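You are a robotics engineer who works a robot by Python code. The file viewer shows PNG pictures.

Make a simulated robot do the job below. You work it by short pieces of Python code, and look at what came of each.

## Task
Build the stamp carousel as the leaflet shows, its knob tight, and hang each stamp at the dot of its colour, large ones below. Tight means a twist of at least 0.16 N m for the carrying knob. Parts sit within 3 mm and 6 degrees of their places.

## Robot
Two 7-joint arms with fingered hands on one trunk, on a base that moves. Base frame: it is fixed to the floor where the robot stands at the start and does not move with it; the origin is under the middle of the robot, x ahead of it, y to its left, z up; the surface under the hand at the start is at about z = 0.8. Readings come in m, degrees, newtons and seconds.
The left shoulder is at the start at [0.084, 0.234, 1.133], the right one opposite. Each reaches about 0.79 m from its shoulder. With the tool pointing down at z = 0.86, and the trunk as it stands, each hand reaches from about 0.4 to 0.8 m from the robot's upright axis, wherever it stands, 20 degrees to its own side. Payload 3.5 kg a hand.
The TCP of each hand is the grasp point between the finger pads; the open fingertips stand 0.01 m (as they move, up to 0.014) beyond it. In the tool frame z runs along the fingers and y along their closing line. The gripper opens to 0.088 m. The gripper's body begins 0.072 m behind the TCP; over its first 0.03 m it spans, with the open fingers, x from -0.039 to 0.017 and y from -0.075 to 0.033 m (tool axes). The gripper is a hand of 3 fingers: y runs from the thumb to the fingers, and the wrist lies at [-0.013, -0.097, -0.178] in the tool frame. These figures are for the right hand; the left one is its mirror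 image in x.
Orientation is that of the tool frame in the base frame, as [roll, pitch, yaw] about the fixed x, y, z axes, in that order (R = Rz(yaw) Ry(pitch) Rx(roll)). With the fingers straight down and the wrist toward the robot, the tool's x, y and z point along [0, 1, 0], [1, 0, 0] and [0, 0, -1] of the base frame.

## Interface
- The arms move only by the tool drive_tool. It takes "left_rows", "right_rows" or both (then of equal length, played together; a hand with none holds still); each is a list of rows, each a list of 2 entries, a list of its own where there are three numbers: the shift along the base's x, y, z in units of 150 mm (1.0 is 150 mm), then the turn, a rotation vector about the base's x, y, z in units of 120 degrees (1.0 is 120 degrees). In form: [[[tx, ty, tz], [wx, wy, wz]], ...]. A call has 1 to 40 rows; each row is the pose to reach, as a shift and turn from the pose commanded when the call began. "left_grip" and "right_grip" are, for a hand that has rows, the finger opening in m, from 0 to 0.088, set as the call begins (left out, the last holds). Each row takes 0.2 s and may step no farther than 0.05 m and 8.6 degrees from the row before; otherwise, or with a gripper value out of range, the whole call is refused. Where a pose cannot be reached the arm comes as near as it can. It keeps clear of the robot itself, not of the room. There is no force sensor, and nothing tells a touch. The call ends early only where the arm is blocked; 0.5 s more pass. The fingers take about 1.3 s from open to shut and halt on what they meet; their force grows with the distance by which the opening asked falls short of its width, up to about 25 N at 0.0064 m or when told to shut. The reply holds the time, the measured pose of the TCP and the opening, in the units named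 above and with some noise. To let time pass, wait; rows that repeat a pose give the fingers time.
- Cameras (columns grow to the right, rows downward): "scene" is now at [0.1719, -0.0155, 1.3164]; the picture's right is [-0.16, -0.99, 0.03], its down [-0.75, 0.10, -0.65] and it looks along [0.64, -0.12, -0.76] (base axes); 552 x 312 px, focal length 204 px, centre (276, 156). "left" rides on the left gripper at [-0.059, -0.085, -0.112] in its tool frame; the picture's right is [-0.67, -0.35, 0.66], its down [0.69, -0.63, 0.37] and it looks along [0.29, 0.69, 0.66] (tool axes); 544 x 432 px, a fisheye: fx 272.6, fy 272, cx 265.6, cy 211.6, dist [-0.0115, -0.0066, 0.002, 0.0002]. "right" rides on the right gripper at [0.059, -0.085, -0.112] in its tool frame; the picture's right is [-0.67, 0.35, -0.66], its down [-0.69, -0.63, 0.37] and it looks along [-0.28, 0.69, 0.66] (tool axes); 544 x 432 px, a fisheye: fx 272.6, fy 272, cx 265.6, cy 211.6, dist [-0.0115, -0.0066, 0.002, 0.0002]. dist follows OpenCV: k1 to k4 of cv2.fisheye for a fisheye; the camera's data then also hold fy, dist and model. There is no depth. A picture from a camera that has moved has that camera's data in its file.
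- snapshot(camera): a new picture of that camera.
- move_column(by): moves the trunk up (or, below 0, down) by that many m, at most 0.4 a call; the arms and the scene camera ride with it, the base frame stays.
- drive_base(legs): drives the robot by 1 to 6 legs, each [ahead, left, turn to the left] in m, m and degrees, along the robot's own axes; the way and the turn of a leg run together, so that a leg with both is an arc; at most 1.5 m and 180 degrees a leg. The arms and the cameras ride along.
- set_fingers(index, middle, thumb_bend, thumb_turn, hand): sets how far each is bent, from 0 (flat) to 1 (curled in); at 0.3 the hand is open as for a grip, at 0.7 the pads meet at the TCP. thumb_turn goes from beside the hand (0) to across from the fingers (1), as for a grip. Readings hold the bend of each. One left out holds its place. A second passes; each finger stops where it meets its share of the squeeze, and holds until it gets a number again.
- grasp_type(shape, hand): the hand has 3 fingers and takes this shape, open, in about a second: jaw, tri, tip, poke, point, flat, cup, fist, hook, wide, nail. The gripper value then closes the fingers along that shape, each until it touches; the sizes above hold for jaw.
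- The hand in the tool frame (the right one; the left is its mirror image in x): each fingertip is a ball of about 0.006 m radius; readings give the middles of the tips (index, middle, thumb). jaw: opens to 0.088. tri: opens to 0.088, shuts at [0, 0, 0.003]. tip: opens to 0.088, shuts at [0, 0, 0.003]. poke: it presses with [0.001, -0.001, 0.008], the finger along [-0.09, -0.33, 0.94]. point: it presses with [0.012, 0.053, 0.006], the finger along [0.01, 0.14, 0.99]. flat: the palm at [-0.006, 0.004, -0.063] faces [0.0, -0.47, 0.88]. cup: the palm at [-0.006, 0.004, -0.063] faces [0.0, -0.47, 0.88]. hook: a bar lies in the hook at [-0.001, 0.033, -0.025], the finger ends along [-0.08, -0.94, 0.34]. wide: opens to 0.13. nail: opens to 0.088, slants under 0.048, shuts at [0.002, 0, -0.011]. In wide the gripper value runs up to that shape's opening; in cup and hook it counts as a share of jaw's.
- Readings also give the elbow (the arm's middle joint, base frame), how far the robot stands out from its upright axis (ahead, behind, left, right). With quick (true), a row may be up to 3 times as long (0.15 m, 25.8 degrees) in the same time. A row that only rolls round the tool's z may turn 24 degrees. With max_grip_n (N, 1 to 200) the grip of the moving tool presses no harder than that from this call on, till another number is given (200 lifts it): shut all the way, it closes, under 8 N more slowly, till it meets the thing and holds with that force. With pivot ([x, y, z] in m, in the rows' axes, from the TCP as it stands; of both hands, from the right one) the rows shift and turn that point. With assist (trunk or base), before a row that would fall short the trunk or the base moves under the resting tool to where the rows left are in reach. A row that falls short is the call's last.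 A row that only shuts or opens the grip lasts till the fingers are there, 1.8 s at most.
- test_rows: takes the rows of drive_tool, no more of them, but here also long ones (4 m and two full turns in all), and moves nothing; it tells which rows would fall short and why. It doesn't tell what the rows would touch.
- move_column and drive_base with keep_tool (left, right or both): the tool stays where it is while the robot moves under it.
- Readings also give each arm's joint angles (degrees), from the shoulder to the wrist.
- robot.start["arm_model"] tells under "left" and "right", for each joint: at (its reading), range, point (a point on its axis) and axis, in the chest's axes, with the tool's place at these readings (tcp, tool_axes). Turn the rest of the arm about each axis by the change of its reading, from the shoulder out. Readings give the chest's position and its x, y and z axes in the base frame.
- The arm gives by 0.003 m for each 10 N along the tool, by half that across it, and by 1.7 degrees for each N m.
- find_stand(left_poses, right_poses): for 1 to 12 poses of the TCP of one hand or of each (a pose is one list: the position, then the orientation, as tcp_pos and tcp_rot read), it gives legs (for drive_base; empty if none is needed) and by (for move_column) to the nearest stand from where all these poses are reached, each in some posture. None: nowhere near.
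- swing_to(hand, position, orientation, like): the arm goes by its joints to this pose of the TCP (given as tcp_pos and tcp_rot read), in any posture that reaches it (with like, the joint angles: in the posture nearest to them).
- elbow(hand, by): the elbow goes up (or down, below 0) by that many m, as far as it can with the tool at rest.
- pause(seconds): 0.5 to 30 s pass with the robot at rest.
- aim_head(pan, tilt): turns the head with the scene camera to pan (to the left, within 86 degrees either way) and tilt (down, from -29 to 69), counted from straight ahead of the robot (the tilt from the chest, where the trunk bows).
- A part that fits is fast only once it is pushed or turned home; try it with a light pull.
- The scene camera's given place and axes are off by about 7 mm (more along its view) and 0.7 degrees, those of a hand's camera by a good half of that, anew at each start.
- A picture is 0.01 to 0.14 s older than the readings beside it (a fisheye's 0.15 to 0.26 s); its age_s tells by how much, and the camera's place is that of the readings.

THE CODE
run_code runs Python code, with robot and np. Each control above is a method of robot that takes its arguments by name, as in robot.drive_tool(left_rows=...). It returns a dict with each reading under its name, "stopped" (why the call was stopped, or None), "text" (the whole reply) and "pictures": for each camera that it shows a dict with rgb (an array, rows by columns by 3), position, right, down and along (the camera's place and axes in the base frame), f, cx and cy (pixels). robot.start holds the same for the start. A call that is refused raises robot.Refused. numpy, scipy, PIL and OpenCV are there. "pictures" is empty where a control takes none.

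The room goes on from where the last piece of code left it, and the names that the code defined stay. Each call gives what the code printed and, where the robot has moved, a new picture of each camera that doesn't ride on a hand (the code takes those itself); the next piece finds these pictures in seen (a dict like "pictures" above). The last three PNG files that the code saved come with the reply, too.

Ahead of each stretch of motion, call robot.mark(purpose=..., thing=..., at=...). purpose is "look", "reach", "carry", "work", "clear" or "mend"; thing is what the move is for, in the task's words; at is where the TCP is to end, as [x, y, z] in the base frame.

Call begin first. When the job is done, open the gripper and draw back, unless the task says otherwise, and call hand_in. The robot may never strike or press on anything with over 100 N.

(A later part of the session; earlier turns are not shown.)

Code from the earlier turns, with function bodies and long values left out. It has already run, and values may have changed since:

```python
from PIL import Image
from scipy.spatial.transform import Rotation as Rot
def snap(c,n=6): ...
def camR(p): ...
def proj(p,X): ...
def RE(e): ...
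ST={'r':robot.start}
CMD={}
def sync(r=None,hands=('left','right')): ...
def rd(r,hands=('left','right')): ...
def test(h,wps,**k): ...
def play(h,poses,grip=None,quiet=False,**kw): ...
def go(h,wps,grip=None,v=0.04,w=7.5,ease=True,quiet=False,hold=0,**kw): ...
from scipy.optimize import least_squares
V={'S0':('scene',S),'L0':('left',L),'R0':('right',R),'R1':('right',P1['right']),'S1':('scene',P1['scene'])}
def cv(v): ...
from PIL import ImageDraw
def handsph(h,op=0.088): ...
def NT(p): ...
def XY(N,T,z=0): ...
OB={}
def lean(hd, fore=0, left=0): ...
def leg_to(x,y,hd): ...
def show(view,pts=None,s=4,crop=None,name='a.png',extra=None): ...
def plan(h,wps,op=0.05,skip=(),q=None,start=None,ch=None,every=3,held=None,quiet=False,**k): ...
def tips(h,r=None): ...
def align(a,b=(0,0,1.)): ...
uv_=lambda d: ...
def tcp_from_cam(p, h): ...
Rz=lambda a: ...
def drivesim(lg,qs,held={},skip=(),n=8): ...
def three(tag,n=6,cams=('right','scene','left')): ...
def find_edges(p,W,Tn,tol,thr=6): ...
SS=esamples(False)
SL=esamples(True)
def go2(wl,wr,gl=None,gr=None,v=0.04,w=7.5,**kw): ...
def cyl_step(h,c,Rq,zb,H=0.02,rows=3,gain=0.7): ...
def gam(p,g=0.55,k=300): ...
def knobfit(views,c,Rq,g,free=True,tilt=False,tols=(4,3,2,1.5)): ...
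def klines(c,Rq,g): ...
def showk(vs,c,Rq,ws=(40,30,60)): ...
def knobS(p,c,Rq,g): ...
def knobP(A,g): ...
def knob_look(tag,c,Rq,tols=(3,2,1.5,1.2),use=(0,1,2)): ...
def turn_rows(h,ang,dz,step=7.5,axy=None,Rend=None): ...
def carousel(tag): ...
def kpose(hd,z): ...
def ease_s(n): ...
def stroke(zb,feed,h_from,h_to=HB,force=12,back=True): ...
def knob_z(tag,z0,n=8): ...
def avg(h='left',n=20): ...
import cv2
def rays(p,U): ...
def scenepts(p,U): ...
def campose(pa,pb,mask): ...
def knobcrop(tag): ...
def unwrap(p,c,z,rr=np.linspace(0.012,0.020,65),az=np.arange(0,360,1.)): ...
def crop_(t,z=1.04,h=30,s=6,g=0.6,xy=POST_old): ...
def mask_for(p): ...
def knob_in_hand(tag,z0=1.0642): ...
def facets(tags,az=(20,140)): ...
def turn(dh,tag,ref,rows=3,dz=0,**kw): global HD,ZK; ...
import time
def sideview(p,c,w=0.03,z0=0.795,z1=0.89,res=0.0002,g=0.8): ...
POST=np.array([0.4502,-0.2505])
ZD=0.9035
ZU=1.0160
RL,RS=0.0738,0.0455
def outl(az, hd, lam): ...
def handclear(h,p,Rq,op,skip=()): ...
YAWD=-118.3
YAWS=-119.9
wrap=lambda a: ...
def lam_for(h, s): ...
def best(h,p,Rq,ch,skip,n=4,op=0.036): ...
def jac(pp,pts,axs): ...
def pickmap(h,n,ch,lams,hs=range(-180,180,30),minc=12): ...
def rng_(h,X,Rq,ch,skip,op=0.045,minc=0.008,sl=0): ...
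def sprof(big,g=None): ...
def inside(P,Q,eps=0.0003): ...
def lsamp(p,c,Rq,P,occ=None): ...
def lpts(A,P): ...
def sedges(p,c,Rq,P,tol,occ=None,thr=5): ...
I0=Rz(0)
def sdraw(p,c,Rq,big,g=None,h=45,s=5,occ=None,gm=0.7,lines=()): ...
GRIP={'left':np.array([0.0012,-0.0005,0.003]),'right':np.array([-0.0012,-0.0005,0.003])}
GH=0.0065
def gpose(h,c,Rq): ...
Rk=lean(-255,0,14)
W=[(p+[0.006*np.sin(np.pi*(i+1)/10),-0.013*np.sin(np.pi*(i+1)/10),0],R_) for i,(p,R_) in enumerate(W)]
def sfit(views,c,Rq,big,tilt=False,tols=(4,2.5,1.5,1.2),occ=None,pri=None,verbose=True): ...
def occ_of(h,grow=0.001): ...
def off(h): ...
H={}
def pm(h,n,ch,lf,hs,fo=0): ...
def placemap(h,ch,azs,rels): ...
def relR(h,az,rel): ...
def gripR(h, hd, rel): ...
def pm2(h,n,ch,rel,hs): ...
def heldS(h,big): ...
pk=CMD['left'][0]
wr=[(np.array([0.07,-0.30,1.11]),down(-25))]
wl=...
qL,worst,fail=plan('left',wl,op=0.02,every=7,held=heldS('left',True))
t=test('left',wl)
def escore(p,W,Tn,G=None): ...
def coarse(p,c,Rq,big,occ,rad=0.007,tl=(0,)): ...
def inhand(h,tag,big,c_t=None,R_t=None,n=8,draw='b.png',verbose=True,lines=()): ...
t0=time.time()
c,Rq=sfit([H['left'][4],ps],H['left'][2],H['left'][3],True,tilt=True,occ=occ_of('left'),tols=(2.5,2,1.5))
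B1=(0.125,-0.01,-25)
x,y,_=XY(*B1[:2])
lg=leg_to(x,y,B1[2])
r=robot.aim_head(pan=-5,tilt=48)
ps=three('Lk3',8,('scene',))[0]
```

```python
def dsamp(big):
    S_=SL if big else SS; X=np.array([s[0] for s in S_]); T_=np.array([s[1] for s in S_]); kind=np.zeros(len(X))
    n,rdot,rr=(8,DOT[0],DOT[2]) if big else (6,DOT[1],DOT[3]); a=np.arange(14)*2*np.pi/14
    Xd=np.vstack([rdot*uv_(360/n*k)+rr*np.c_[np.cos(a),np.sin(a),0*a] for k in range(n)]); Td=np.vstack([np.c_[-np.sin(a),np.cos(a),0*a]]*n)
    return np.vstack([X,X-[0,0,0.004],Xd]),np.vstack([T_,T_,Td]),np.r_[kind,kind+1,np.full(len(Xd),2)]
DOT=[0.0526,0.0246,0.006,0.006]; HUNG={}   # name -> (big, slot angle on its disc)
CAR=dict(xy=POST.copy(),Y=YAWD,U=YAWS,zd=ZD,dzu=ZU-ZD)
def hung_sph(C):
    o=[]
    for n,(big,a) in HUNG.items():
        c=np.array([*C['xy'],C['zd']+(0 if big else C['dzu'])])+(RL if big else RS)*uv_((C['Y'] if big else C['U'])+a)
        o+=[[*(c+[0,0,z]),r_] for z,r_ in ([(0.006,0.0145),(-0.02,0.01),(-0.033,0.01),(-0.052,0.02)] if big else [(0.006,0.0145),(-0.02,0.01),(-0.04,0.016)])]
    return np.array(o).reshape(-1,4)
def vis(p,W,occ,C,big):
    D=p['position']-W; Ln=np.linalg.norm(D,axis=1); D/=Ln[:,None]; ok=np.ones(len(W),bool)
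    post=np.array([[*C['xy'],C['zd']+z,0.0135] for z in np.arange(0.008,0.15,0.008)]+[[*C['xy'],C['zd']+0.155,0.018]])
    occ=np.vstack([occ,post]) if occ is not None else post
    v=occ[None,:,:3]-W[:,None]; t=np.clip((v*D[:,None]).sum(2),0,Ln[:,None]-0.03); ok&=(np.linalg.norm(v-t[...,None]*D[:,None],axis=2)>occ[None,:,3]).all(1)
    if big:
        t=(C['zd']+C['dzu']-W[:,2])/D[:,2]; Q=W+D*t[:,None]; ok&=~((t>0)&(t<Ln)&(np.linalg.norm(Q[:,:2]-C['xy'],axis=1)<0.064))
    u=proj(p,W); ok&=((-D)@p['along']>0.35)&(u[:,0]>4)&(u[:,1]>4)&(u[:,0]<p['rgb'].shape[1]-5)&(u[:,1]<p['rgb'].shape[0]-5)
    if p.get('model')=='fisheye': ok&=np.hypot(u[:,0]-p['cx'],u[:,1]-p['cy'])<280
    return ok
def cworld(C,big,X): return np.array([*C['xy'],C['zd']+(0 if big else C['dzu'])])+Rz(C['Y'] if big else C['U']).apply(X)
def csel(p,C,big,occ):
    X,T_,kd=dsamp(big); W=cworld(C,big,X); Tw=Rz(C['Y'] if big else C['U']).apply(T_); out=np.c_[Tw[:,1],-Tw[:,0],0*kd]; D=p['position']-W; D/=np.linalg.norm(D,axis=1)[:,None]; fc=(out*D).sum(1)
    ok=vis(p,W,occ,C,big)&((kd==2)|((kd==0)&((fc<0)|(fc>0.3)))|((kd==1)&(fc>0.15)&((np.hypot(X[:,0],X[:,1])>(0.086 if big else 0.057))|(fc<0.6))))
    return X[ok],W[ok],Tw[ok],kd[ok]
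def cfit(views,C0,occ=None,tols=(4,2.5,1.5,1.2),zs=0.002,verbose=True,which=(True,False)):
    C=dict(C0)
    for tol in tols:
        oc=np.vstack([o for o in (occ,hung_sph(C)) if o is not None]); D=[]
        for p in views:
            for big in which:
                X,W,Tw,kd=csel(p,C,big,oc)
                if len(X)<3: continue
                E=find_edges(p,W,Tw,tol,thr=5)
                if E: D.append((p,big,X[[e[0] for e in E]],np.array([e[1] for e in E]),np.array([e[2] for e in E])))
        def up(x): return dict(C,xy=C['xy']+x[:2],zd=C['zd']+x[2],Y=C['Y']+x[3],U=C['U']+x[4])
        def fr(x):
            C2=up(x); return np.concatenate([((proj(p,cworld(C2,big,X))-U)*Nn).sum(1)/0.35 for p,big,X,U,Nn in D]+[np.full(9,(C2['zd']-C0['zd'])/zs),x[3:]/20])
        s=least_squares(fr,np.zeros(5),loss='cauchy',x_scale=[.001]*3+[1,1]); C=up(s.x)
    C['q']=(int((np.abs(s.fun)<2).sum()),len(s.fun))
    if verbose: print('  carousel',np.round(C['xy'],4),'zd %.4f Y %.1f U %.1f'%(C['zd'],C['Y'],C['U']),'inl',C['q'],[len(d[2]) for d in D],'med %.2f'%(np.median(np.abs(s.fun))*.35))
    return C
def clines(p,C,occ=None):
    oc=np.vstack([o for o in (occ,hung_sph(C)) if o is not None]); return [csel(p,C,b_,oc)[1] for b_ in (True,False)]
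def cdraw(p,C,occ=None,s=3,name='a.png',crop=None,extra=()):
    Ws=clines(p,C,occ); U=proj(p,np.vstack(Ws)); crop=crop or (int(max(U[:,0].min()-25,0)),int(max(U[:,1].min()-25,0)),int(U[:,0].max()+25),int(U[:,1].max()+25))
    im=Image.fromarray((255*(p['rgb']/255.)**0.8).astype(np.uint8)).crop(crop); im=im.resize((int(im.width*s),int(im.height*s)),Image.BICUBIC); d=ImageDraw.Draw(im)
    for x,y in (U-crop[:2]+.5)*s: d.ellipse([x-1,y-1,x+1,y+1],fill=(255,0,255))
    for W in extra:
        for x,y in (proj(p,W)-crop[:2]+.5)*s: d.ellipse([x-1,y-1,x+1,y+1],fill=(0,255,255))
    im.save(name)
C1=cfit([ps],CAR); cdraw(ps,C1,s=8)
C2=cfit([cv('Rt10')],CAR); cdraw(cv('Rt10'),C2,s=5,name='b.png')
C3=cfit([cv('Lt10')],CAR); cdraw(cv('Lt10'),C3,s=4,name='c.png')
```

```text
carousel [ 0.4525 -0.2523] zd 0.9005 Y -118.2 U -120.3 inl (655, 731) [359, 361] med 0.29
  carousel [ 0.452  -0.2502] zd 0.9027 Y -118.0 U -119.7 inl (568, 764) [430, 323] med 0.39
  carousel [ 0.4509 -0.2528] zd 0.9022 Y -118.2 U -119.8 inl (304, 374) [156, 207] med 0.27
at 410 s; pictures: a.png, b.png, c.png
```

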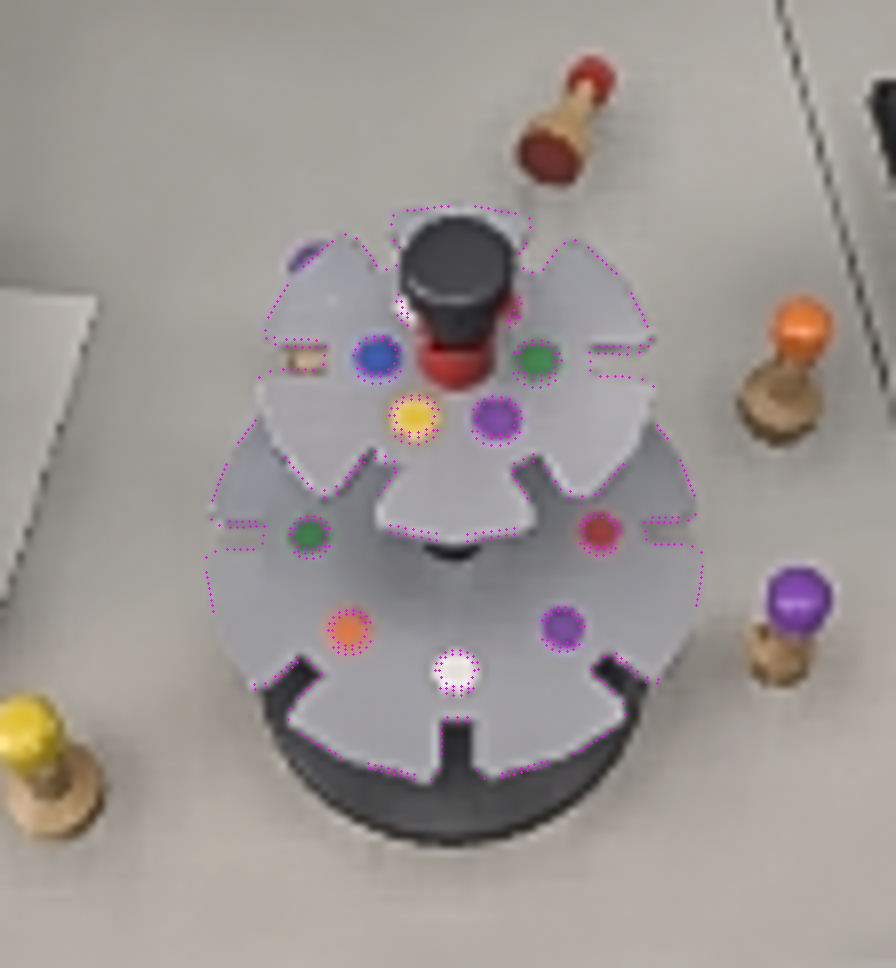

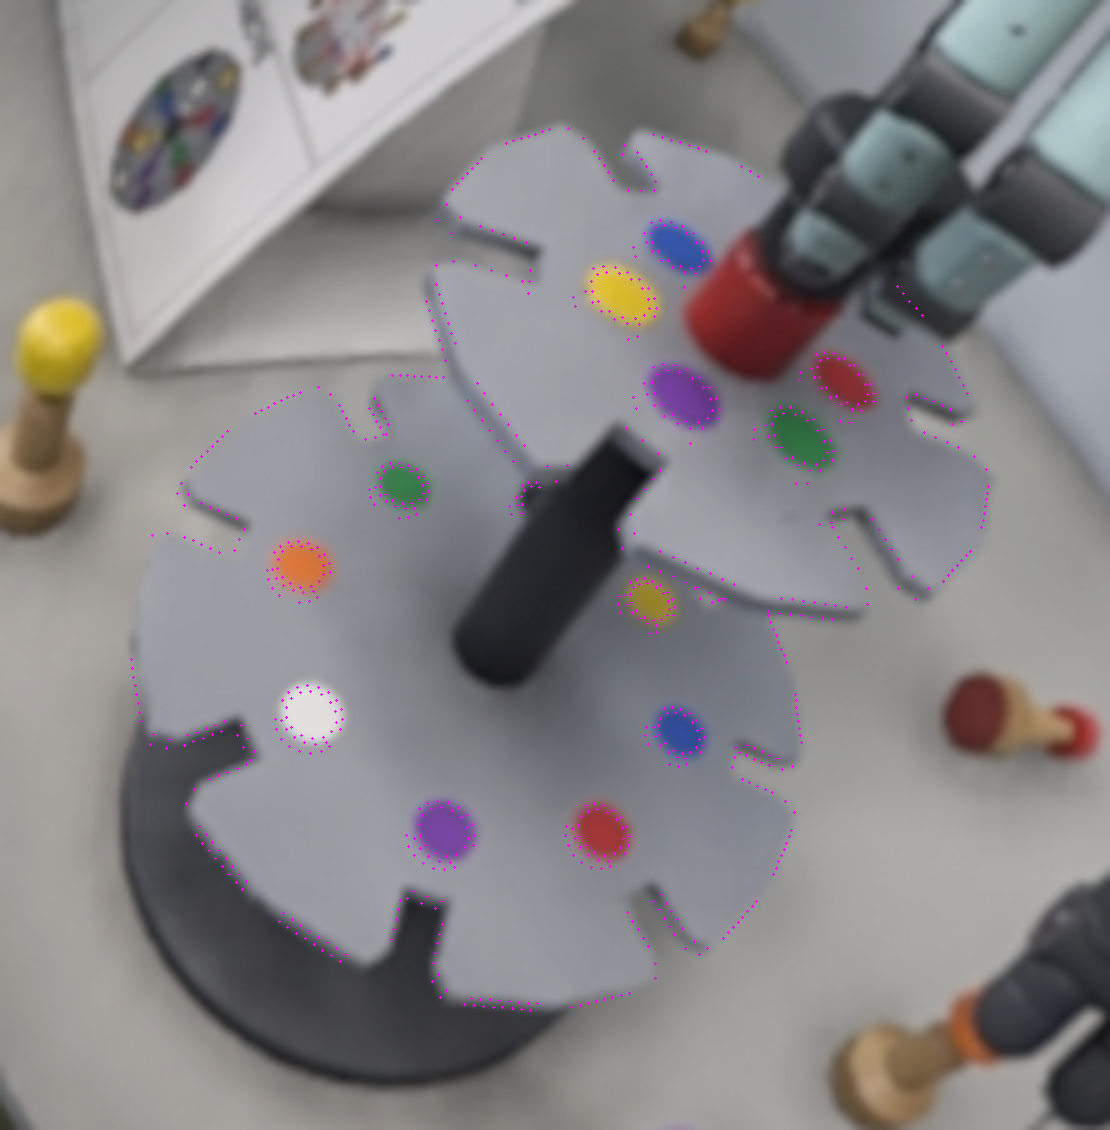

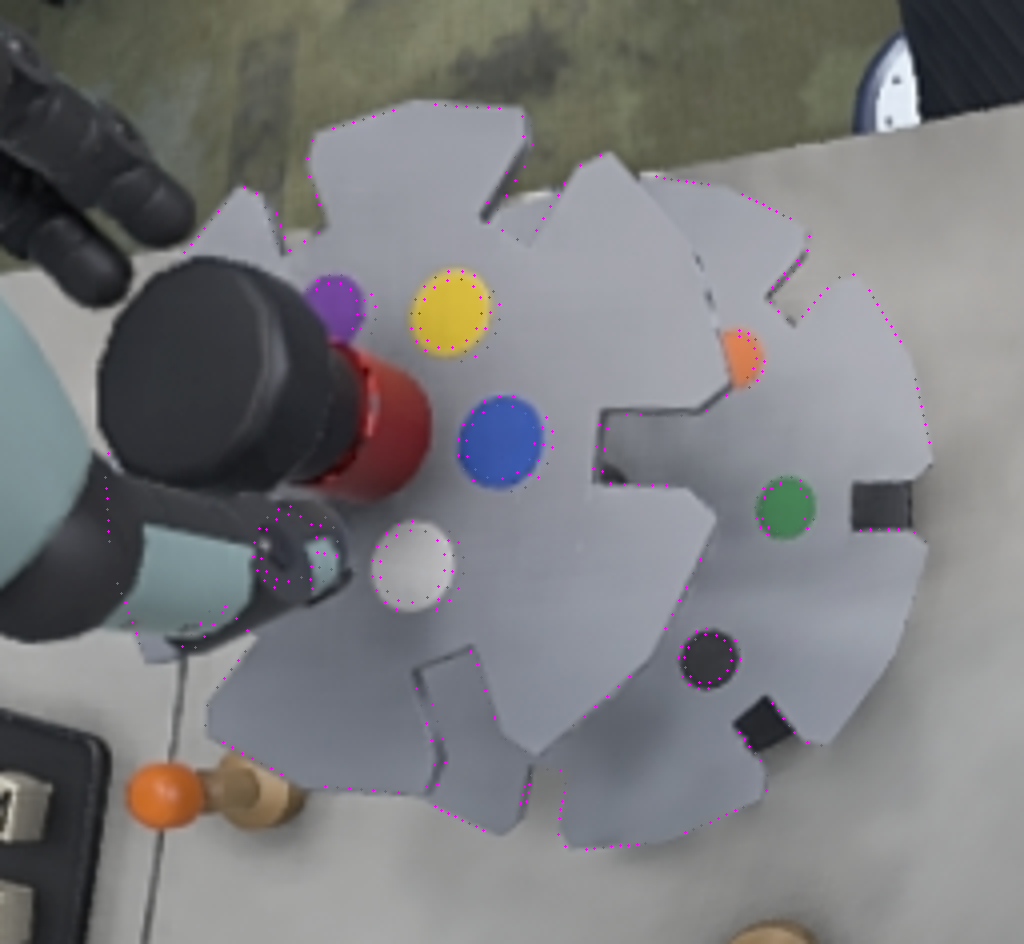

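```python
GD={True:np.array([0.0693,0.085,0.090,0.0905,0.0056,0.0095,0.0526,0.006,0.004]),False:np.array([0.041,0.056,0.061,0.0615,0.0056,0.0095,0.0246,0.006,0.004])}
def dsamp(big,g=None):
    g=GD[big] if g is None else g; rb,rt,rf,rv,w,wf,rdot,rr,th=g; n=8 if big else 6; hf=np.radians(180/n)
    pl=np.array([[rv*np.cos(hf),-rv*np.sin(hf)],[rf,-wf],[rt,-w],[rb,-w],[rb,w],[rt,w],[rf,wf],[rv*np.cos(hf),rv*np.sin(hf)]]); X=[];T_=[]
    for i,m_ in enumerate((6,2,6,4,6,2,6)):
        for t in np.linspace(0.15,0.85,m_) if m_>2 else (0.35,0.65): X.append([*(pl[i]+(pl[i+1]-pl[i])*t),0]); T_.append([*((pl[i+1]-pl[i])/np.linalg.norm(pl[i+1]-pl[i])),0])
    X=np.array(X);T_=np.array(T_); a=np.arange(14)*2*np.pi/14
    X0=np.vstack([X,X-[0,0,th],np.c_[rdot+rr*np.cos(a),rr*np.sin(a),0*a]]); T0=np.vstack([T_,T_,np.c_[-np.sin(a),np.cos(a),0*a]]); kd=np.r_[np.zeros(len(X)),np.ones(len(X)),np.full(14,2)]
    return np.vstack([Rz(360/n*k).apply(X0) for k in range(n)]),np.vstack([Rz(360/n*k).apply(T0) for k in range(n)]),np.tile(kd,n)
def csel(p,C,big,occ,idx=False):
    X,T_,kd=dsamp(big); W=cworld(C,big,X); Tw=Rz(C['Y'] if big else C['U']).apply(T_); out=np.c_[Tw[:,1],-Tw[:,0],0*kd]; D=p['position']-W; D/=np.linalg.norm(D,axis=1)[:,None]; fc=(out*D).sum(1)
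    ok=vis(p,W,occ,C,big)&((kd==2)|((kd==0)&((fc<0)|(fc>0.15)))|((kd==1)&(fc>0.1)))
    return (np.nonzero(ok)[0] if idx else X[ok]),W[ok],Tw[ok],kd[ok]
tags=['Rm2','Lm2','Lm3','Lt4','Lt10','Rt10','SLk3','Sm3']; Vs=[cv(t) for t in tags]; Cs=[cfit([p],CAR,verbose=False) for p in Vs]; dzu=CAR['dzu']; G0={k:v.copy() for k,v in GD.items()}
for tol in (1.5,1.2):
    D=[]
    for j,(p,C) in enumerate(zip(Vs,Cs)):
        for big in (True,False):
            I,W,Tw,kd=csel(p,C,big,None,True); E=find_edges(p,W,Tw,tol,thr=8); D.append((j,p,big,I[[e[0] for e in E]],np.array([e[1] for e in E]),np.array([e[2] for e in E])))
    def upj(x,j): y=x[19+5*j:24+5*j]; C=Cs[j]; return dict(C,xy=C['xy']+y[:2],zd=C['zd']+y[2],Y=C['Y']+y[3],U=C['U']+y[4],dzu=C['dzu']+x[18])
    def fr(x):
        XS={True:dsamp(True,GD[True]+x[:9])[0],False:dsamp(False,GD[False]+x[9:18])[0]}
        return np.concatenate([((proj(p,cworld(upj(x,j),big,XS[big][I]))-U)*Nn).sum(1)/0.35 for j,p,big,I,U,Nn in D]+[x[:19]/0.001]+[np.full(30,(np.mean([upj(x,j)['zd'] for j in range(len(Cs))])-ZD)/0.0007)])
    s=least_squares(fr,np.zeros(19+5*len(Cs)),loss='cauchy',x_scale=[.001]*19+[.001,.001,.001,1,1]*len(Cs)); Cs=[upj(s.x,j) for j in range(len(Cs))]; GD={True:GD[True]+s.x[:9],False:GD[False]+s.x[9:18]}
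print(np.round(GD[True]*1000,1),np.round(GD[False]*1000,1),Cs[0]['dzu'],np.median(np.abs(s.fun))*.35)
for t,C in zip(tags,Cs): print(t,np.round(C['xy'],4),round(C['zd'],4),round(C['Y'],1),round(C['U'],1))
CAR['dzu']=Cs[0]['dzu']; cdraw(Vs[4],Cs[4],s=4,name='c.png')
```

```text
[68.5 83.6 88.8 89.9  5.7  9.7 52.4  7.2  3.3] [40.5 55.9 60.8 61.8  5.7  9.7 24.4  7.3  3.8] 0.11172085035348768 0.20789659157742496
Rm2 [ 0.4519 -0.2503] 0.9031 -118.1 -119.7
Lm2 [ 0.4513 -0.2504] 0.9036 -117.9 -119.7
Lm3 [ 0.4505 -0.251 ] 0.9011 -118.0 -119.7
Lt4 [ 0.453 -0.252] 0.904 -118.2 -119.8
Lt10 [ 0.4515 -0.2521] 0.9043 -118.1 -119.8
Rt10 [ 0.4511 -0.2505] 0.9042 -118.2 -119.8
SLk3 [ 0.4503 -0.251 ] 0.9047 -118.1 -120.2
Sm3 [ 0.4511 -0.2516] 0.903 -117.9 -119.5
at 410 s; pictures: c.png
```

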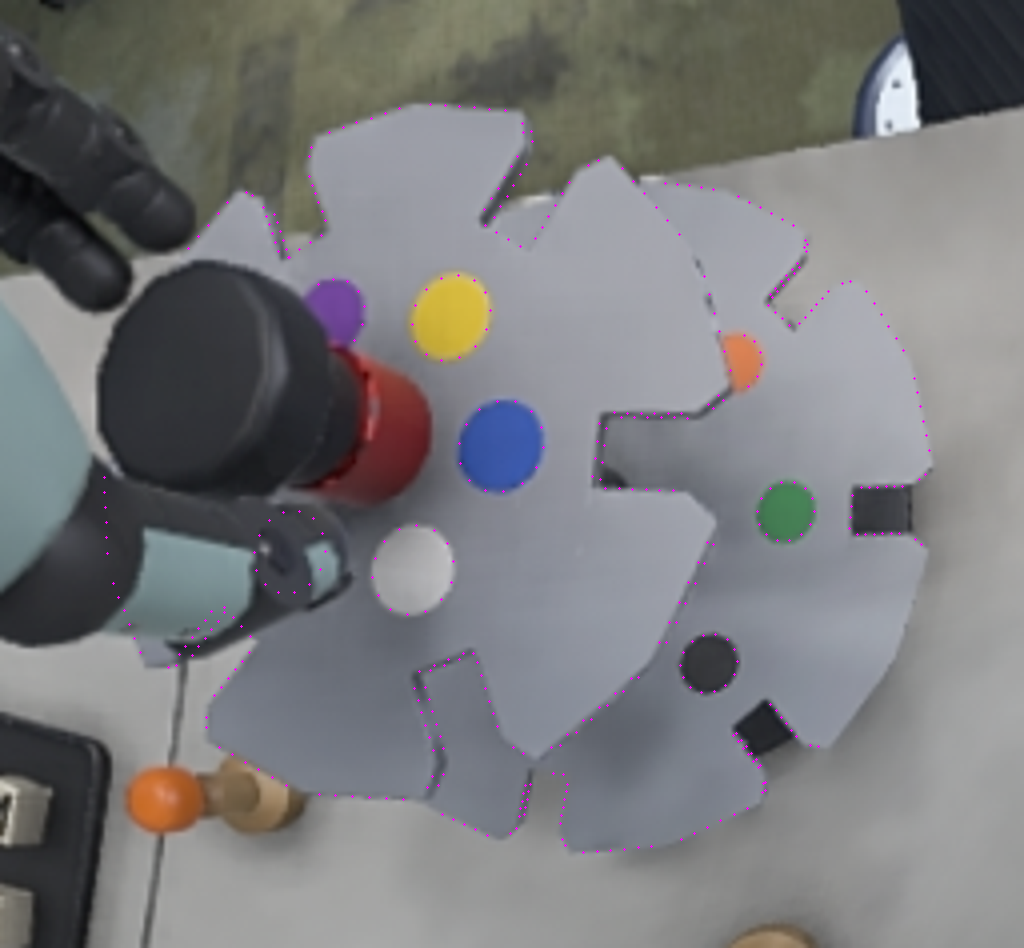

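```python
CAR.update(xy=np.array([0.4512,-0.2510]),Y=-118.1,U=-119.8,zd=0.9035); RL,RS=0.0738,0.0458
def upd_ob():
    P_=CAR['xy']; zd=CAR['zd']; zu=zd+CAR['dzu']
    OB.update(base=(P_,0.08,0.8,0.818),slS=(P_,0.013,0.8,0.9),D=(P_,0.09,zd-0.004,zd),slL=(P_,0.013,0.9,1.04),d_on=(P_,0.062,zu-0.004,zu),knob=(P_,0.0157,1.035,1.067))
    for n,(big,a) in HUNG.items():
        c=P_+(RL if big else RS)*uv_((CAR['Y'] if big else CAR['U'])+a)[:2]; z=zd if big else zu
        OB['h'+n]=(c,0.0125,z-0.045,z+0.0165); OB['f'+n]=(c,0.018 if big else 0.0133,z-(0.06 if big else 0.048),z-(0.04 if big else 0.028))
upd_ob()
def upright(h,Rn):
    # nearest tool orientation to Rn in which the held stamp stands upright
    ax=(Rn*H[h][1]).apply([0,0,1]); return align(ax,np.array([0,0,1.]))*Rn
def spose(h,C,big,az,r,dz,Rq):
    c=np.array([*C['xy'],C['zd']+(0 if big else C['dzu'])+dz])+r*uv_(az); return c-Rq.apply(H[h][0]),Rq
az=CAR['Y']+135; Ri=upright('left',relR('left',az,90)); print(np.round(Ri.apply([0,0,-1]),3),np.round(relR('left',az,90).apply([0,0,-1]),3))
wl=[(np.array([0.545,-0.16,1.15]),lean(-78,0,8)),spose('left',CAR,True,2,0.106,0.17,lean(-75,0,8)),spose('left',CAR,True,0,0.112,0.08,Ri),spose('left',CAR,True,3,0.114,0.012,Ri),spose('left',CAR,True,az,0.101,0.0045,Ri)]
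qL,worst,fail=plan('left',wl+[spose('left',CAR,True,az,RL,0.0045,Ri)],op=0.017,every=2,held=heldS('left',True)); print(worst,fail); test('left',wl)
```

```text
[0.192 0.055 0.98 ] [0.231 0.07  0.97 ]
0 [ 0.551 -0.025  1.167]  [ 66  89 -46 117 144 -75  11] elbz 1.29 [(50, 'wall', 24), (144, 'leaf', 32)] arm (50, 'wall', 24) body 178
2 [ 0.55  -0.055  1.163]  [ 69  84 -48 117 137 -74  17] elbz 1.28 [(60, 'wall', 24), (127, 'leaf', 32)] arm (60, 'wall', 24) body 166
4 [ 0.548 -0.084  1.16 ]  [ 72  79 -50 117 131 -73  23] elbz 1.28 [(74, 'wall', 24), (110, 'leaf', 32)] arm (74, 'wall', 24) body 160
6 [ 0.547 -0.114  1.156]  [ 76  73 -53 116 125 -73  29] elbz 1.28 [(91, 'wall', 24), (96, 'leaf', 32)] arm (91, 'wall', 24) body 159
8 [ 0.546 -0.143  1.152]  [ 78  68 -55 115 119 -73  34] elbz 1.27 [(88, 'leaf', 32), (92, 'd_on', 32)] arm (110, 'wall', 24) body 163
10 [ 0.547 -0.17   1.142]  [ 80  63 -58 112 114 -72  38] elbz 1.27 [(73, 'd_on', 32), (83, 'leaf', 32)] arm (130, 'wall', 24) body 174
12 [ 0.55  -0.194  1.124]  [ 80  58 -60 109 110 -71  39] elbz 1.26 [(53, 'd_on', 32), (80, 'leaf', 32)] arm (145, 'leaf', 13) body 188
14 [ 0.554 -0.217  1.106]  [ 79  54 -61 106 106 -70  40] elbz 1.25 [(38, 'd_on', 32), (76, 'knob', 32)] arm (131, 'leaf', 13) body 197
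16 [ 0.558 -0.24   1.088]  [ 79  49 -63 102 102 -68  41] elbz 1.24 [(30, 'd_on', 32), (75, 'knob', 32)] arm (117, 'leaf', 14) body 199
18 [ 0.561 -0.247  1.061]  [ 76  47 -64 100  99 -66  40] elbz 1.22 [(31, 'd_on', 32), (78, 'knob', 34)] arm (94, 'leaf', 14) body 200
20 [ 0.563 -0.248  1.032]  [ 73  45 -64  98  96 -63  38] elbz 1.20 [(36, 'd_on', 34), (51, 'D', 32)] arm (69, 'leaf', 14) body 201
22 [ 0.565 -0.249  1.002]  [ 70  44 -65  96  93 -60  36] elbz 1.18 [(24, 'D', 32), (38, 'd_on', 34)] arm (48, 'leaf', 14) body 202
24 [ 0.566 -0.248  0.972]  [ 67  43 -66  94  90 -58  34] elbz 1.16 [(6, 'D', 32), (24, 'Lp', 32)] arm (31, 'leaf', 15) body 201
26 [ 0.567 -0.245  0.943]  [ 64  41 -66  92  88 -55  31] elbz 1.15 [(12, 'D', 32), (12, 'Lp', 32)] arm (19, 'leaf', 15) body 199
28 [ 0.56  -0.234  0.923]  [ 61  42 -67  94  85 -53  31] elbz 1.13 [(11, 'D', 34), (16, 'leaf', 15)] arm (16, 'leaf', 15) body 196
30 [ 0.538 -0.224  0.918]  [ 59  44 -68  99  80 -53  36] elbz 1.13 [(-2, 'D', 34), (21, 'base', 32)] arm (33, 'd_on', 17) body 189
31 [ 0.524 -0.228  0.918]  [ 59  43 -68 101  77 -54  40] elbz 1.13 [(-2, 'D', 34), (16, 'd_on', 12)] arm (19, 'd_on', 13) body 181
(-2, 'D', 34) False
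every row is in reach
left fingertips at the last pose, as now bent (base frame): [[0.549, -0.235, 0.917], [0.561, -0.229, 0.914], [0.544, -0.204, 0.916]]
at 410 s; pictures: scene
```

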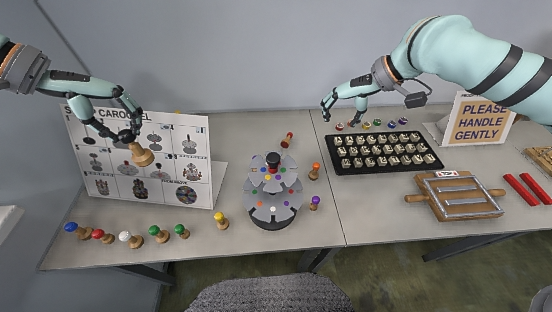

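```python
def look(h,tag,big,zs=0.002,az=None,draw='a.png',tols=(4,2.5,1.5,1.2),s=4,held=True):
    r=ST['r']
    if held:
        H[h]=inhand(h,tag,big,*H[h][:2],draw=None); ct,Rt,c,Rq,p=H[h]
        occ=np.vstack([occ_of(h),[[*(c+Rq.apply([0,0,z])),r_] for z,r_ in ([(0.006,0.0145),(-0.02,0.01),(-0.033,0.01),(-0.052,0.02)] if big else [(0.006,0.0145),(-0.02,0.01),(-0.04,0.016)])]])
    else: p=three(tag,8,(h,))[0]; occ=occ_of(h)
    C=cfit([p],CAR,occ,zs=zs,tols=tols); ex_=[]
    if held:
        a=(C['Y'] if big else C['U'])+az; d=Rz(-a).apply(c-0.0065*Rq.apply([0,0,1])-[*C['xy'],0]); zt=C['zd']+(0 if big else C['dzu'])
        print('  neck: r %.1f side %.1f mm, head over disc %.1f mm'%(d[0]*1000,d[1]*1000,(c[2]-zt)*1000),'off',np.round(off(h)*1000,1))
        P=sprof(big); ex_=[c+Rq.apply(lpts(lsamp(p,c,Rq,P,occ_of(h)),P)[0])]
    if draw: cdraw(p,C,occ,s=s,name=draw,extra=ex_,crop=(200,130,480,400) if h=='left' else (60,130,340,400))
    return C
robot.mark(purpose='carry',thing='large black stamp',at=list(spose('left',CAR,True,az,RL,0.0045,Ri)[0]))
wl=[(np.array([0.545,-0.16,1.15]),lean(-78,0,8)),spose('left',CAR,True,4,0.11,0.17,lean(-75,0,8)),spose('left',CAR,True,3,0.116,0.08,Ri)]
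r=go('left',wl,v=0.035,hold=1)
C=look('left','Lk4',True,az=135)
```

```text
left t 413.3 [0.5689, -0.2445, 0.9942] [-179.8, 11.3, 16.8] open 0.0162 J [68.5, 45.1, -64.3, 97.0, 92.8, -60.3, 35.4] elb [0.5503, 0.1476, 1.1787]
  err mm [-0.6 -0.8  0.5] deg 0.25
  held: underside [ 0.5668 -0.244   0.9831] tilt [ 0.6 -0.2] grip centre in tool [-0.9 -1.   4.8] tips (r,z) [[15.1, 9.5], [15.9, 6.8], [16.7, 8.0]] 0.0162
  carousel [ 0.4527 -0.25  ] zd 0.9048 Y -118.0 U -119.7 inl (360, 379) [153, 215] med 0.22
  neck: r 110.8 side -27.6 mm, head over disc 78.3 mm off [ 0.6  0.8 -0.5]
at 413 s; pictures: scene, a.png
```

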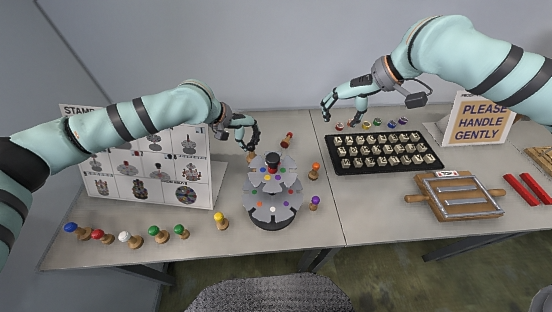

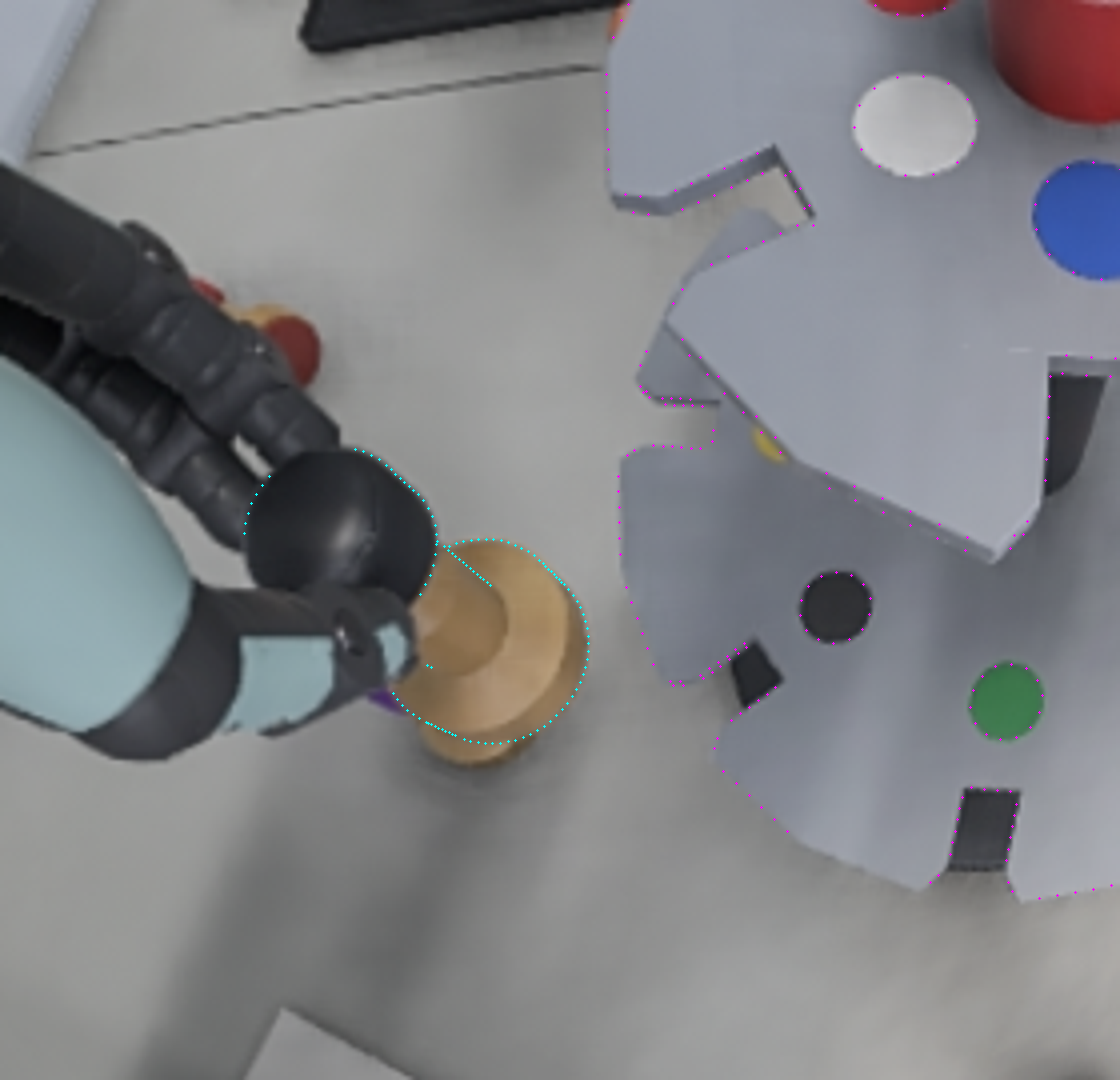

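```python
def tgt(h,C,big,az,r,dz,Rq,o=None):
    p,R_=spose(h,C,big,az,r,dz,Rq); return p+(off(h) if o is None else o),R_
az=C['Y']+135
wl=[tgt('left',C,True,3,0.1155,0.045,Ri),tgt('left',C,True,6,0.111,0.012,Ri),tgt('left',C,True,az,0.100,0.0042,Ri)]
r=go('left',wl,v=0.018,hold=1)
C=look('left','Lk5',True,az=135)
```

```text
left t 415.1 [0.5513, -0.2197, 0.9211] [-180.0, 11.5, 16.7] open 0.017 J [58.8, 45.1, -66.1, 99.0, 82.3, -53.4, 33.4] elb [0.5354, 0.1703, 1.133]
  err mm [0.2 0.6 1.5] deg 0.28
  held: underside [ 0.5508 -0.2214  0.9095] tilt [ 1.1 -0.3] grip centre in tool [0.2 1.5 5.1] tips (r,z) [[12.9, 10.1], [13.3, 7.4], [19.0, 8.4]] 0.017
  carousel [ 0.4541 -0.2516] zd 0.9033 Y -118.1 U -120.1 inl (402, 451) [325, 115] med 0.23
  neck: r 101.2 side 0.9 mm, head over disc 6.2 mm off [-0.2 -0.6 -1.5]
at 415 s; pictures: scene, a.png
```

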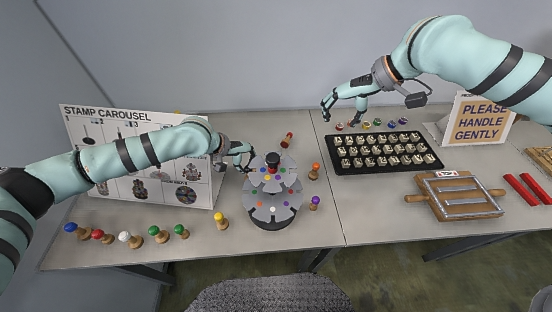

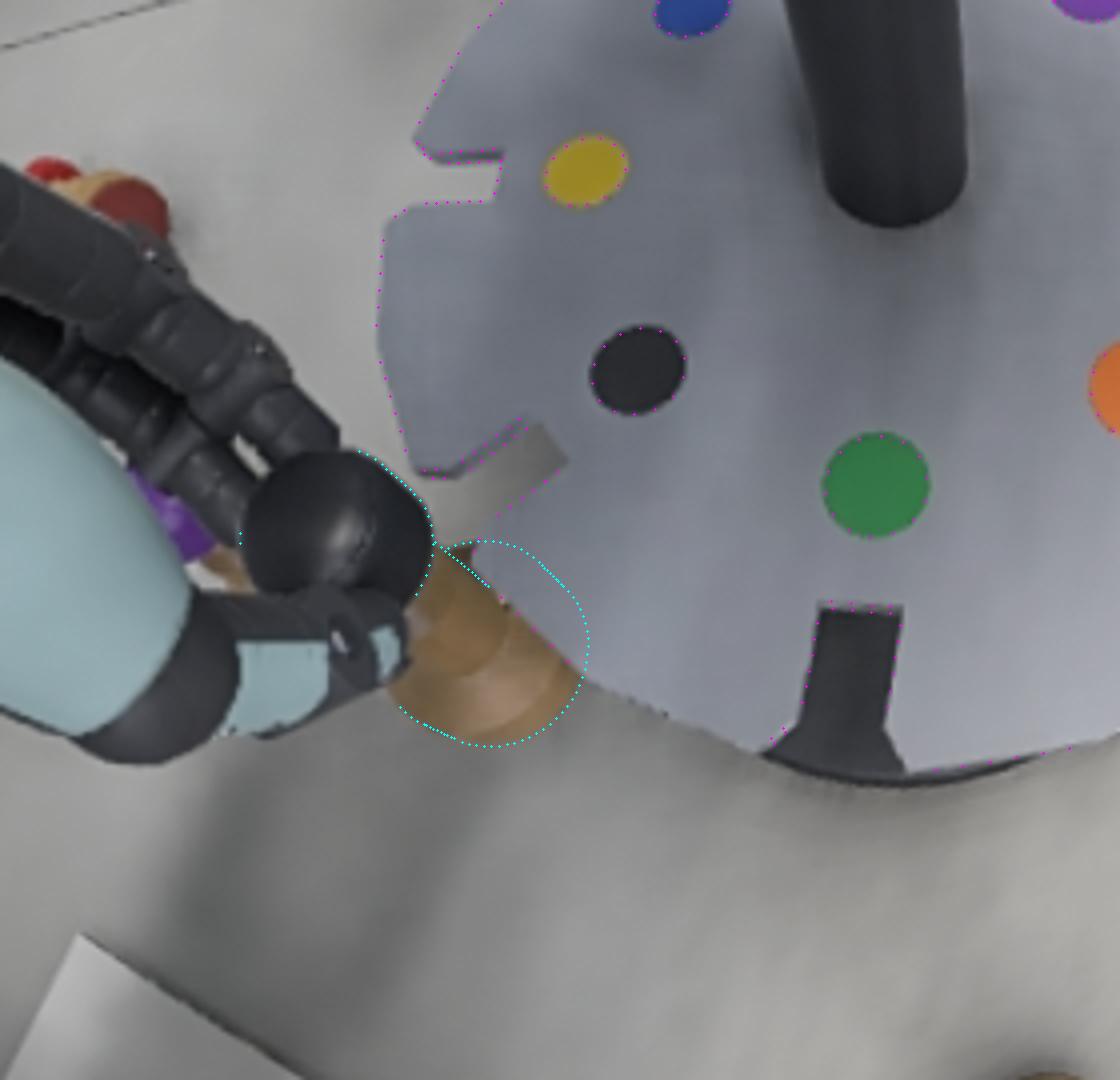

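```python
CAMT={'left':np.array([-0.059,-0.085,-0.112]),'right':np.array([0.059,-0.085,-0.112])}
def tframe(h,tag):
    # tool frame that belongs to the picture's own (uncorrected) camera pose
    p=V[h[0].upper()+tag][1]; M=camR(p)@np.linalg.inv(CAMR[h]); u,s_,vt=np.linalg.svd(M); Rt=Rot.from_matrix(u@vt); return p['position']-Rt.apply(CAMT[h]),Rt
CAMR={}
for h in ('left','right'):
    p=snap(h,1); Rt=RE(ST['r'][h+'_tcp_rot']); CAMR[h]=Rt.as_matrix().T@camR(p); print(h,np.round(CAMR[h].T,3).tolist(),np.round(Rt.inv().apply(p['position']-np.array(ST['r'][h+'_tcp_pos']))*1000,1))
for tag in ('Lk1','Lk2','Lk3','Lk4','Lk5'):
    print(tag,np.round(tframe('left',tag)[0],4))
```

```text
left [[-0.671, -0.348, 0.655], [0.684, -0.63, 0.367], [0.285, 0.694, 0.661]] [ -58.5  -83.  -112.2]
right [[-0.669, 0.346, -0.658], [-0.685, -0.631, 0.364], [-0.289, 0.694, 0.659]] [  58.4  -86.3 -110.5]
Lk1 [ 0.9223 -0.0028  0.8706]
Lk2 [ 0.488  -0.2269  1.1707]
Lk3 [ 0.5519 -0.0111  1.1706]
Lk4 [ 0.5685 -0.2438  0.9957]
Lk5 [ 0.5524 -0.2214  0.9212]
at 415 s; pictures: none, as the robot has not moved
```

```python
TF={}
def shot(h,tag,n=8,new=True):
    if new: three(tag,n,(h,))
    k=h[0].upper()+tag; TF[h]=tcp_from_cam(V[k][1],h); return cv(k)
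def off(h): return CMD[h][0]-TF[h][0]
def occ_of(h,grow=0.001):
    r=ST['r']; s=handsph(h,r[h+'_opening'])[:17]; s[:3,:3]=np.array(r[h+'_fingertips'])
    s=np.vstack([s,[(s[i]*(1-u)+s[i+3]*u) for i in range(9) for u in (0.25,0.5,0.75)]]); pt,Rt=TF[h]
    return np.c_[pt+Rt.apply(s[:,:3]),s[:,3]+grow]
def disc_occ(C,big):
    # the disc as a sheet of small balls (hides what hangs under it)
    R_=0.088 if big else 0.060; g_=np.arange(-R_,R_,0.005); G=np.stack(np.meshgrid(g_,g_),-1).reshape(-1,2); G=G[np.hypot(*G.T)<R_]
    return np.c_[G+C['xy'],np.full(len(G),C['zd']+(0 if big else C['dzu'])-0.003),np.full(len(G),0.0038)]
def inhand(h,tag,big,c_t=None,R_t=None,n=8,draw='b.png',verbose=True,new=True,wide=None,xocc=None,sig=0.002):
    r=ST['r']; p=shot(h,tag,n,new); pt,Rt=TF[h]
    if c_t is None: c=pt+Rt.apply(GRIP[h])-[0,0,GH]; Rq=I0
    else: c=pt+Rt.apply(c_t); Rq=Rt*R_t
    oc=occ_of(h) if xocc is None else np.vstack([occ_of(h),xocc]); R0_=Rq
    if wide or (wide is None and c_t is None): c,Rq=coarse(p,c,Rq,big,oc,0.0056,(-4,0,4))
    c0=c.copy(); d=c-p['position']; d/=np.linalg.norm(d)
    c,Rq=sfit([p],c,Rq,big,tilt=True,occ=oc,tols=(3.5,2.5,1.5,1.2),verbose=False,pri=lambda c_,R_:np.r_[(c_-c0)/0.002,np.full(4,(c_-c0)@d/sig),(R_.apply([0,0,1])-R0_.apply([0,0,1]))/0.03])
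    ct=Rt.inv().apply(c-pt); gc=Rt.inv().apply(c+GH*Rq.apply([0,0,1])-pt); tp=Rq.inv().apply(pt+Rt.apply(r[h+'_fingertips'])-c)
    if verbose: print('  held: tilt',np.round(np.degrees(np.arcsin(Rq.apply([0,0,1])[:2])),1),'grip centre in tool',np.round(gc*1000,1),'tips (r,z)',np.round(np.c_[np.hypot(tp[:,0],tp[:,1]),tp[:,2]]*1000,1).tolist(),r[h+'_opening'])
    if draw: Image.fromarray(sdraw(p,c,Rq,big,occ=oc,h=60)).save(draw)
    return ct,Rt.inv()*Rq,c,Rq,p
def look(h,tag,big,zs=0.002,az=None,draw='a.png',tols=(4,2.5,1.5,1.2),s=4,held=True,new=True,C0=None,wide=False,sig=0.001):
    C0=C0 or CAR; p=shot(h,tag,8,new); occ=occ_of(h); pt,Rt=TF[h]
    body=lambda c,Rq:[[*(c+Rq.apply([0,0,z])),r_] for z,r_ in ([(0.006,0.0145),(-0.02,0.01),(-0.033,0.01),(-0.052,0.02)] if big else [(0.006,0.0145),(-0.02,0.01),(-0.04,0.016)])]
    if held: occ=np.vstack([occ,body(pt+Rt.apply(H[h][0]),Rt*H[h][1])])
    C=cfit([p],C0,occ,zs=zs,tols=tols); ex_=[]
    if held:
        xo=np.vstack([disc_occ(C,big),hung_sph(C)])
        H[h]=inhand(h,tag,big,*H[h][:2],draw=None,new=False,xocc=xo,wide=wide,sig=sig); ct,_,c,Rq,p=H[h]
        a=(C['Y'] if big else C['U'])+az; d=Rz(-a).apply(c-0.0065*Rq.apply([0,0,1])-[*C['xy'],0]); zt=C['zd']+(0 if big else C['dzu']); C['neck']=np.array([d[0],d[1],c[2]-zt])
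        print('  neck: r %.1f side %.1f mm, head over disc %.1f mm'%tuple(C['neck']*1000),'off',np.round(off(h)*1000,1))
        P=sprof(big); ex_=[c+Rq.apply(lpts(lsamp(p,c,Rq,P,np.vstack([occ_of(h),xo])),P)[0])]
    if draw: cdraw(p,C,occ,s=s,name=draw,extra=ex_,crop=(200,130,480,400) if h=='left' else (60,130,340,400))
    return C
for tag in ('Lk2','Lk3','Lk4'): H['left']=inhand('left',tag,True,*H['left'][:2],new=False,draw=None,sig=0.004)
C=look('left','Lk5',True,az=135,new=False)
```

```text
held: tilt [ 1.5 -1.7] grip centre in tool [-2.9 -1.   3. ] tips (r,z) [[14.8, 7.3], [16.9, 4.3], [16.8, 5.9]] 0.017
  held: tilt [2.3 0.6] grip centre in tool [-2.6 -1.4  2.5] tips (r,z) [[15.2, 6.8], [17.0, 3.9], [16.3, 5.4]] 0.017
  held: tilt [ 0.6 -0.1] grip centre in tool [-2.2 -0.6  4.1] tips (r,z) [[14.5, 8.5], [16.4, 5.8], [17.1, 7.1]] 0.017
  carousel [ 0.4541 -0.2516] zd 0.9033 Y -118.1 U -120.1 inl (402, 451) [325, 115] med 0.23
  held: tilt [ 1.1 -0.3] grip centre in tool [-1.9 -0.5  3.7] tips (r,z) [[14.4, 8.3], [16.1, 5.6], [17.1, 6.6]] 0.017
  neck: r 101.3 side 0.6 mm, head over disc 5.5 mm off [-2.8  1.1  1. ]
at 415 s; pictures: a.png
```

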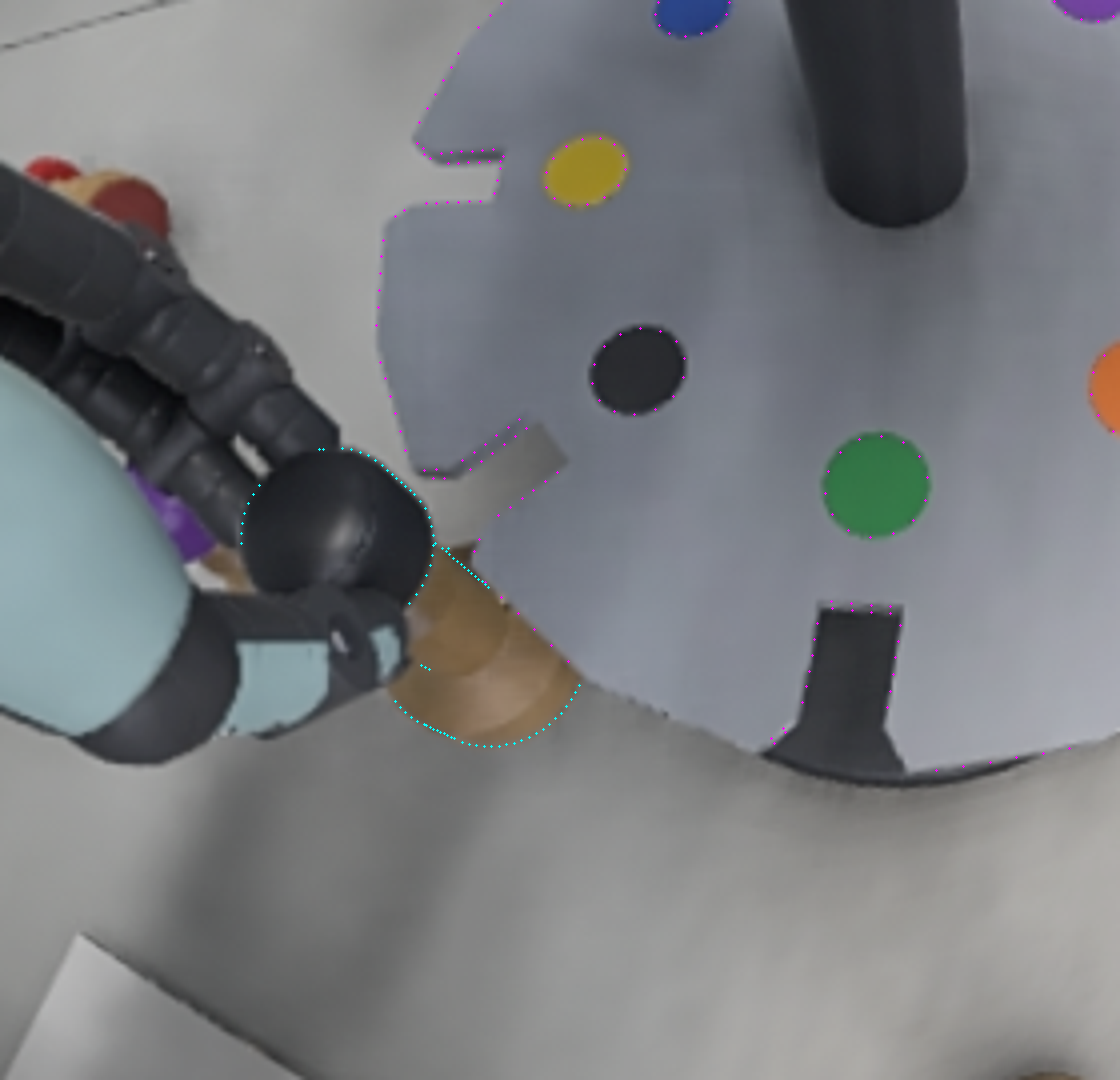

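```python
GRIP['left']=np.array([-0.0020,-0.0007,0.003])
def slide(h,C,big,a,r_end=None,dz=0.0035,dz_end=0.003):
    az=(C['Y'] if big else C['U'])+a; r0,s0,z0=C['neck']; r_end=r_end or (RL if big else RS); p0,Rq=CMD[h]; ps=[]
    for t,u in ((0.12,0.7),(0.36,1),(0.62,1),(0.85,1),(1,1),(1,1)):
        ps.append((p0+Rz(az).apply([(r_end-r0)*t,-s0*u,0])+[0,0,(dz-z0)*u+(dz_end-dz)*t],Rq))
    return play(h,ps,quiet=True)
r=slide('left',C,True,135)
C=look('left','Lk6',True,az=135,C0=C)
```

```text
carousel [ 0.4524 -0.2514] zd 0.9034 Y -117.7 U -119.4 inl (413, 463) [270, 182] med 0.24
  held: tilt [ 2.3 -0.4] grip centre in tool [-1.8 -0.4  4. ] tips (r,z) [[14.3, 8.7], [16.0, 6.2], [16.3, 8.1]] 0.017
  neck: r 73.7 side -0.5 mm, head over disc 2.4 mm off [-1.2  0.8  1.2]
at 417 s; pictures: scene, a.png
```

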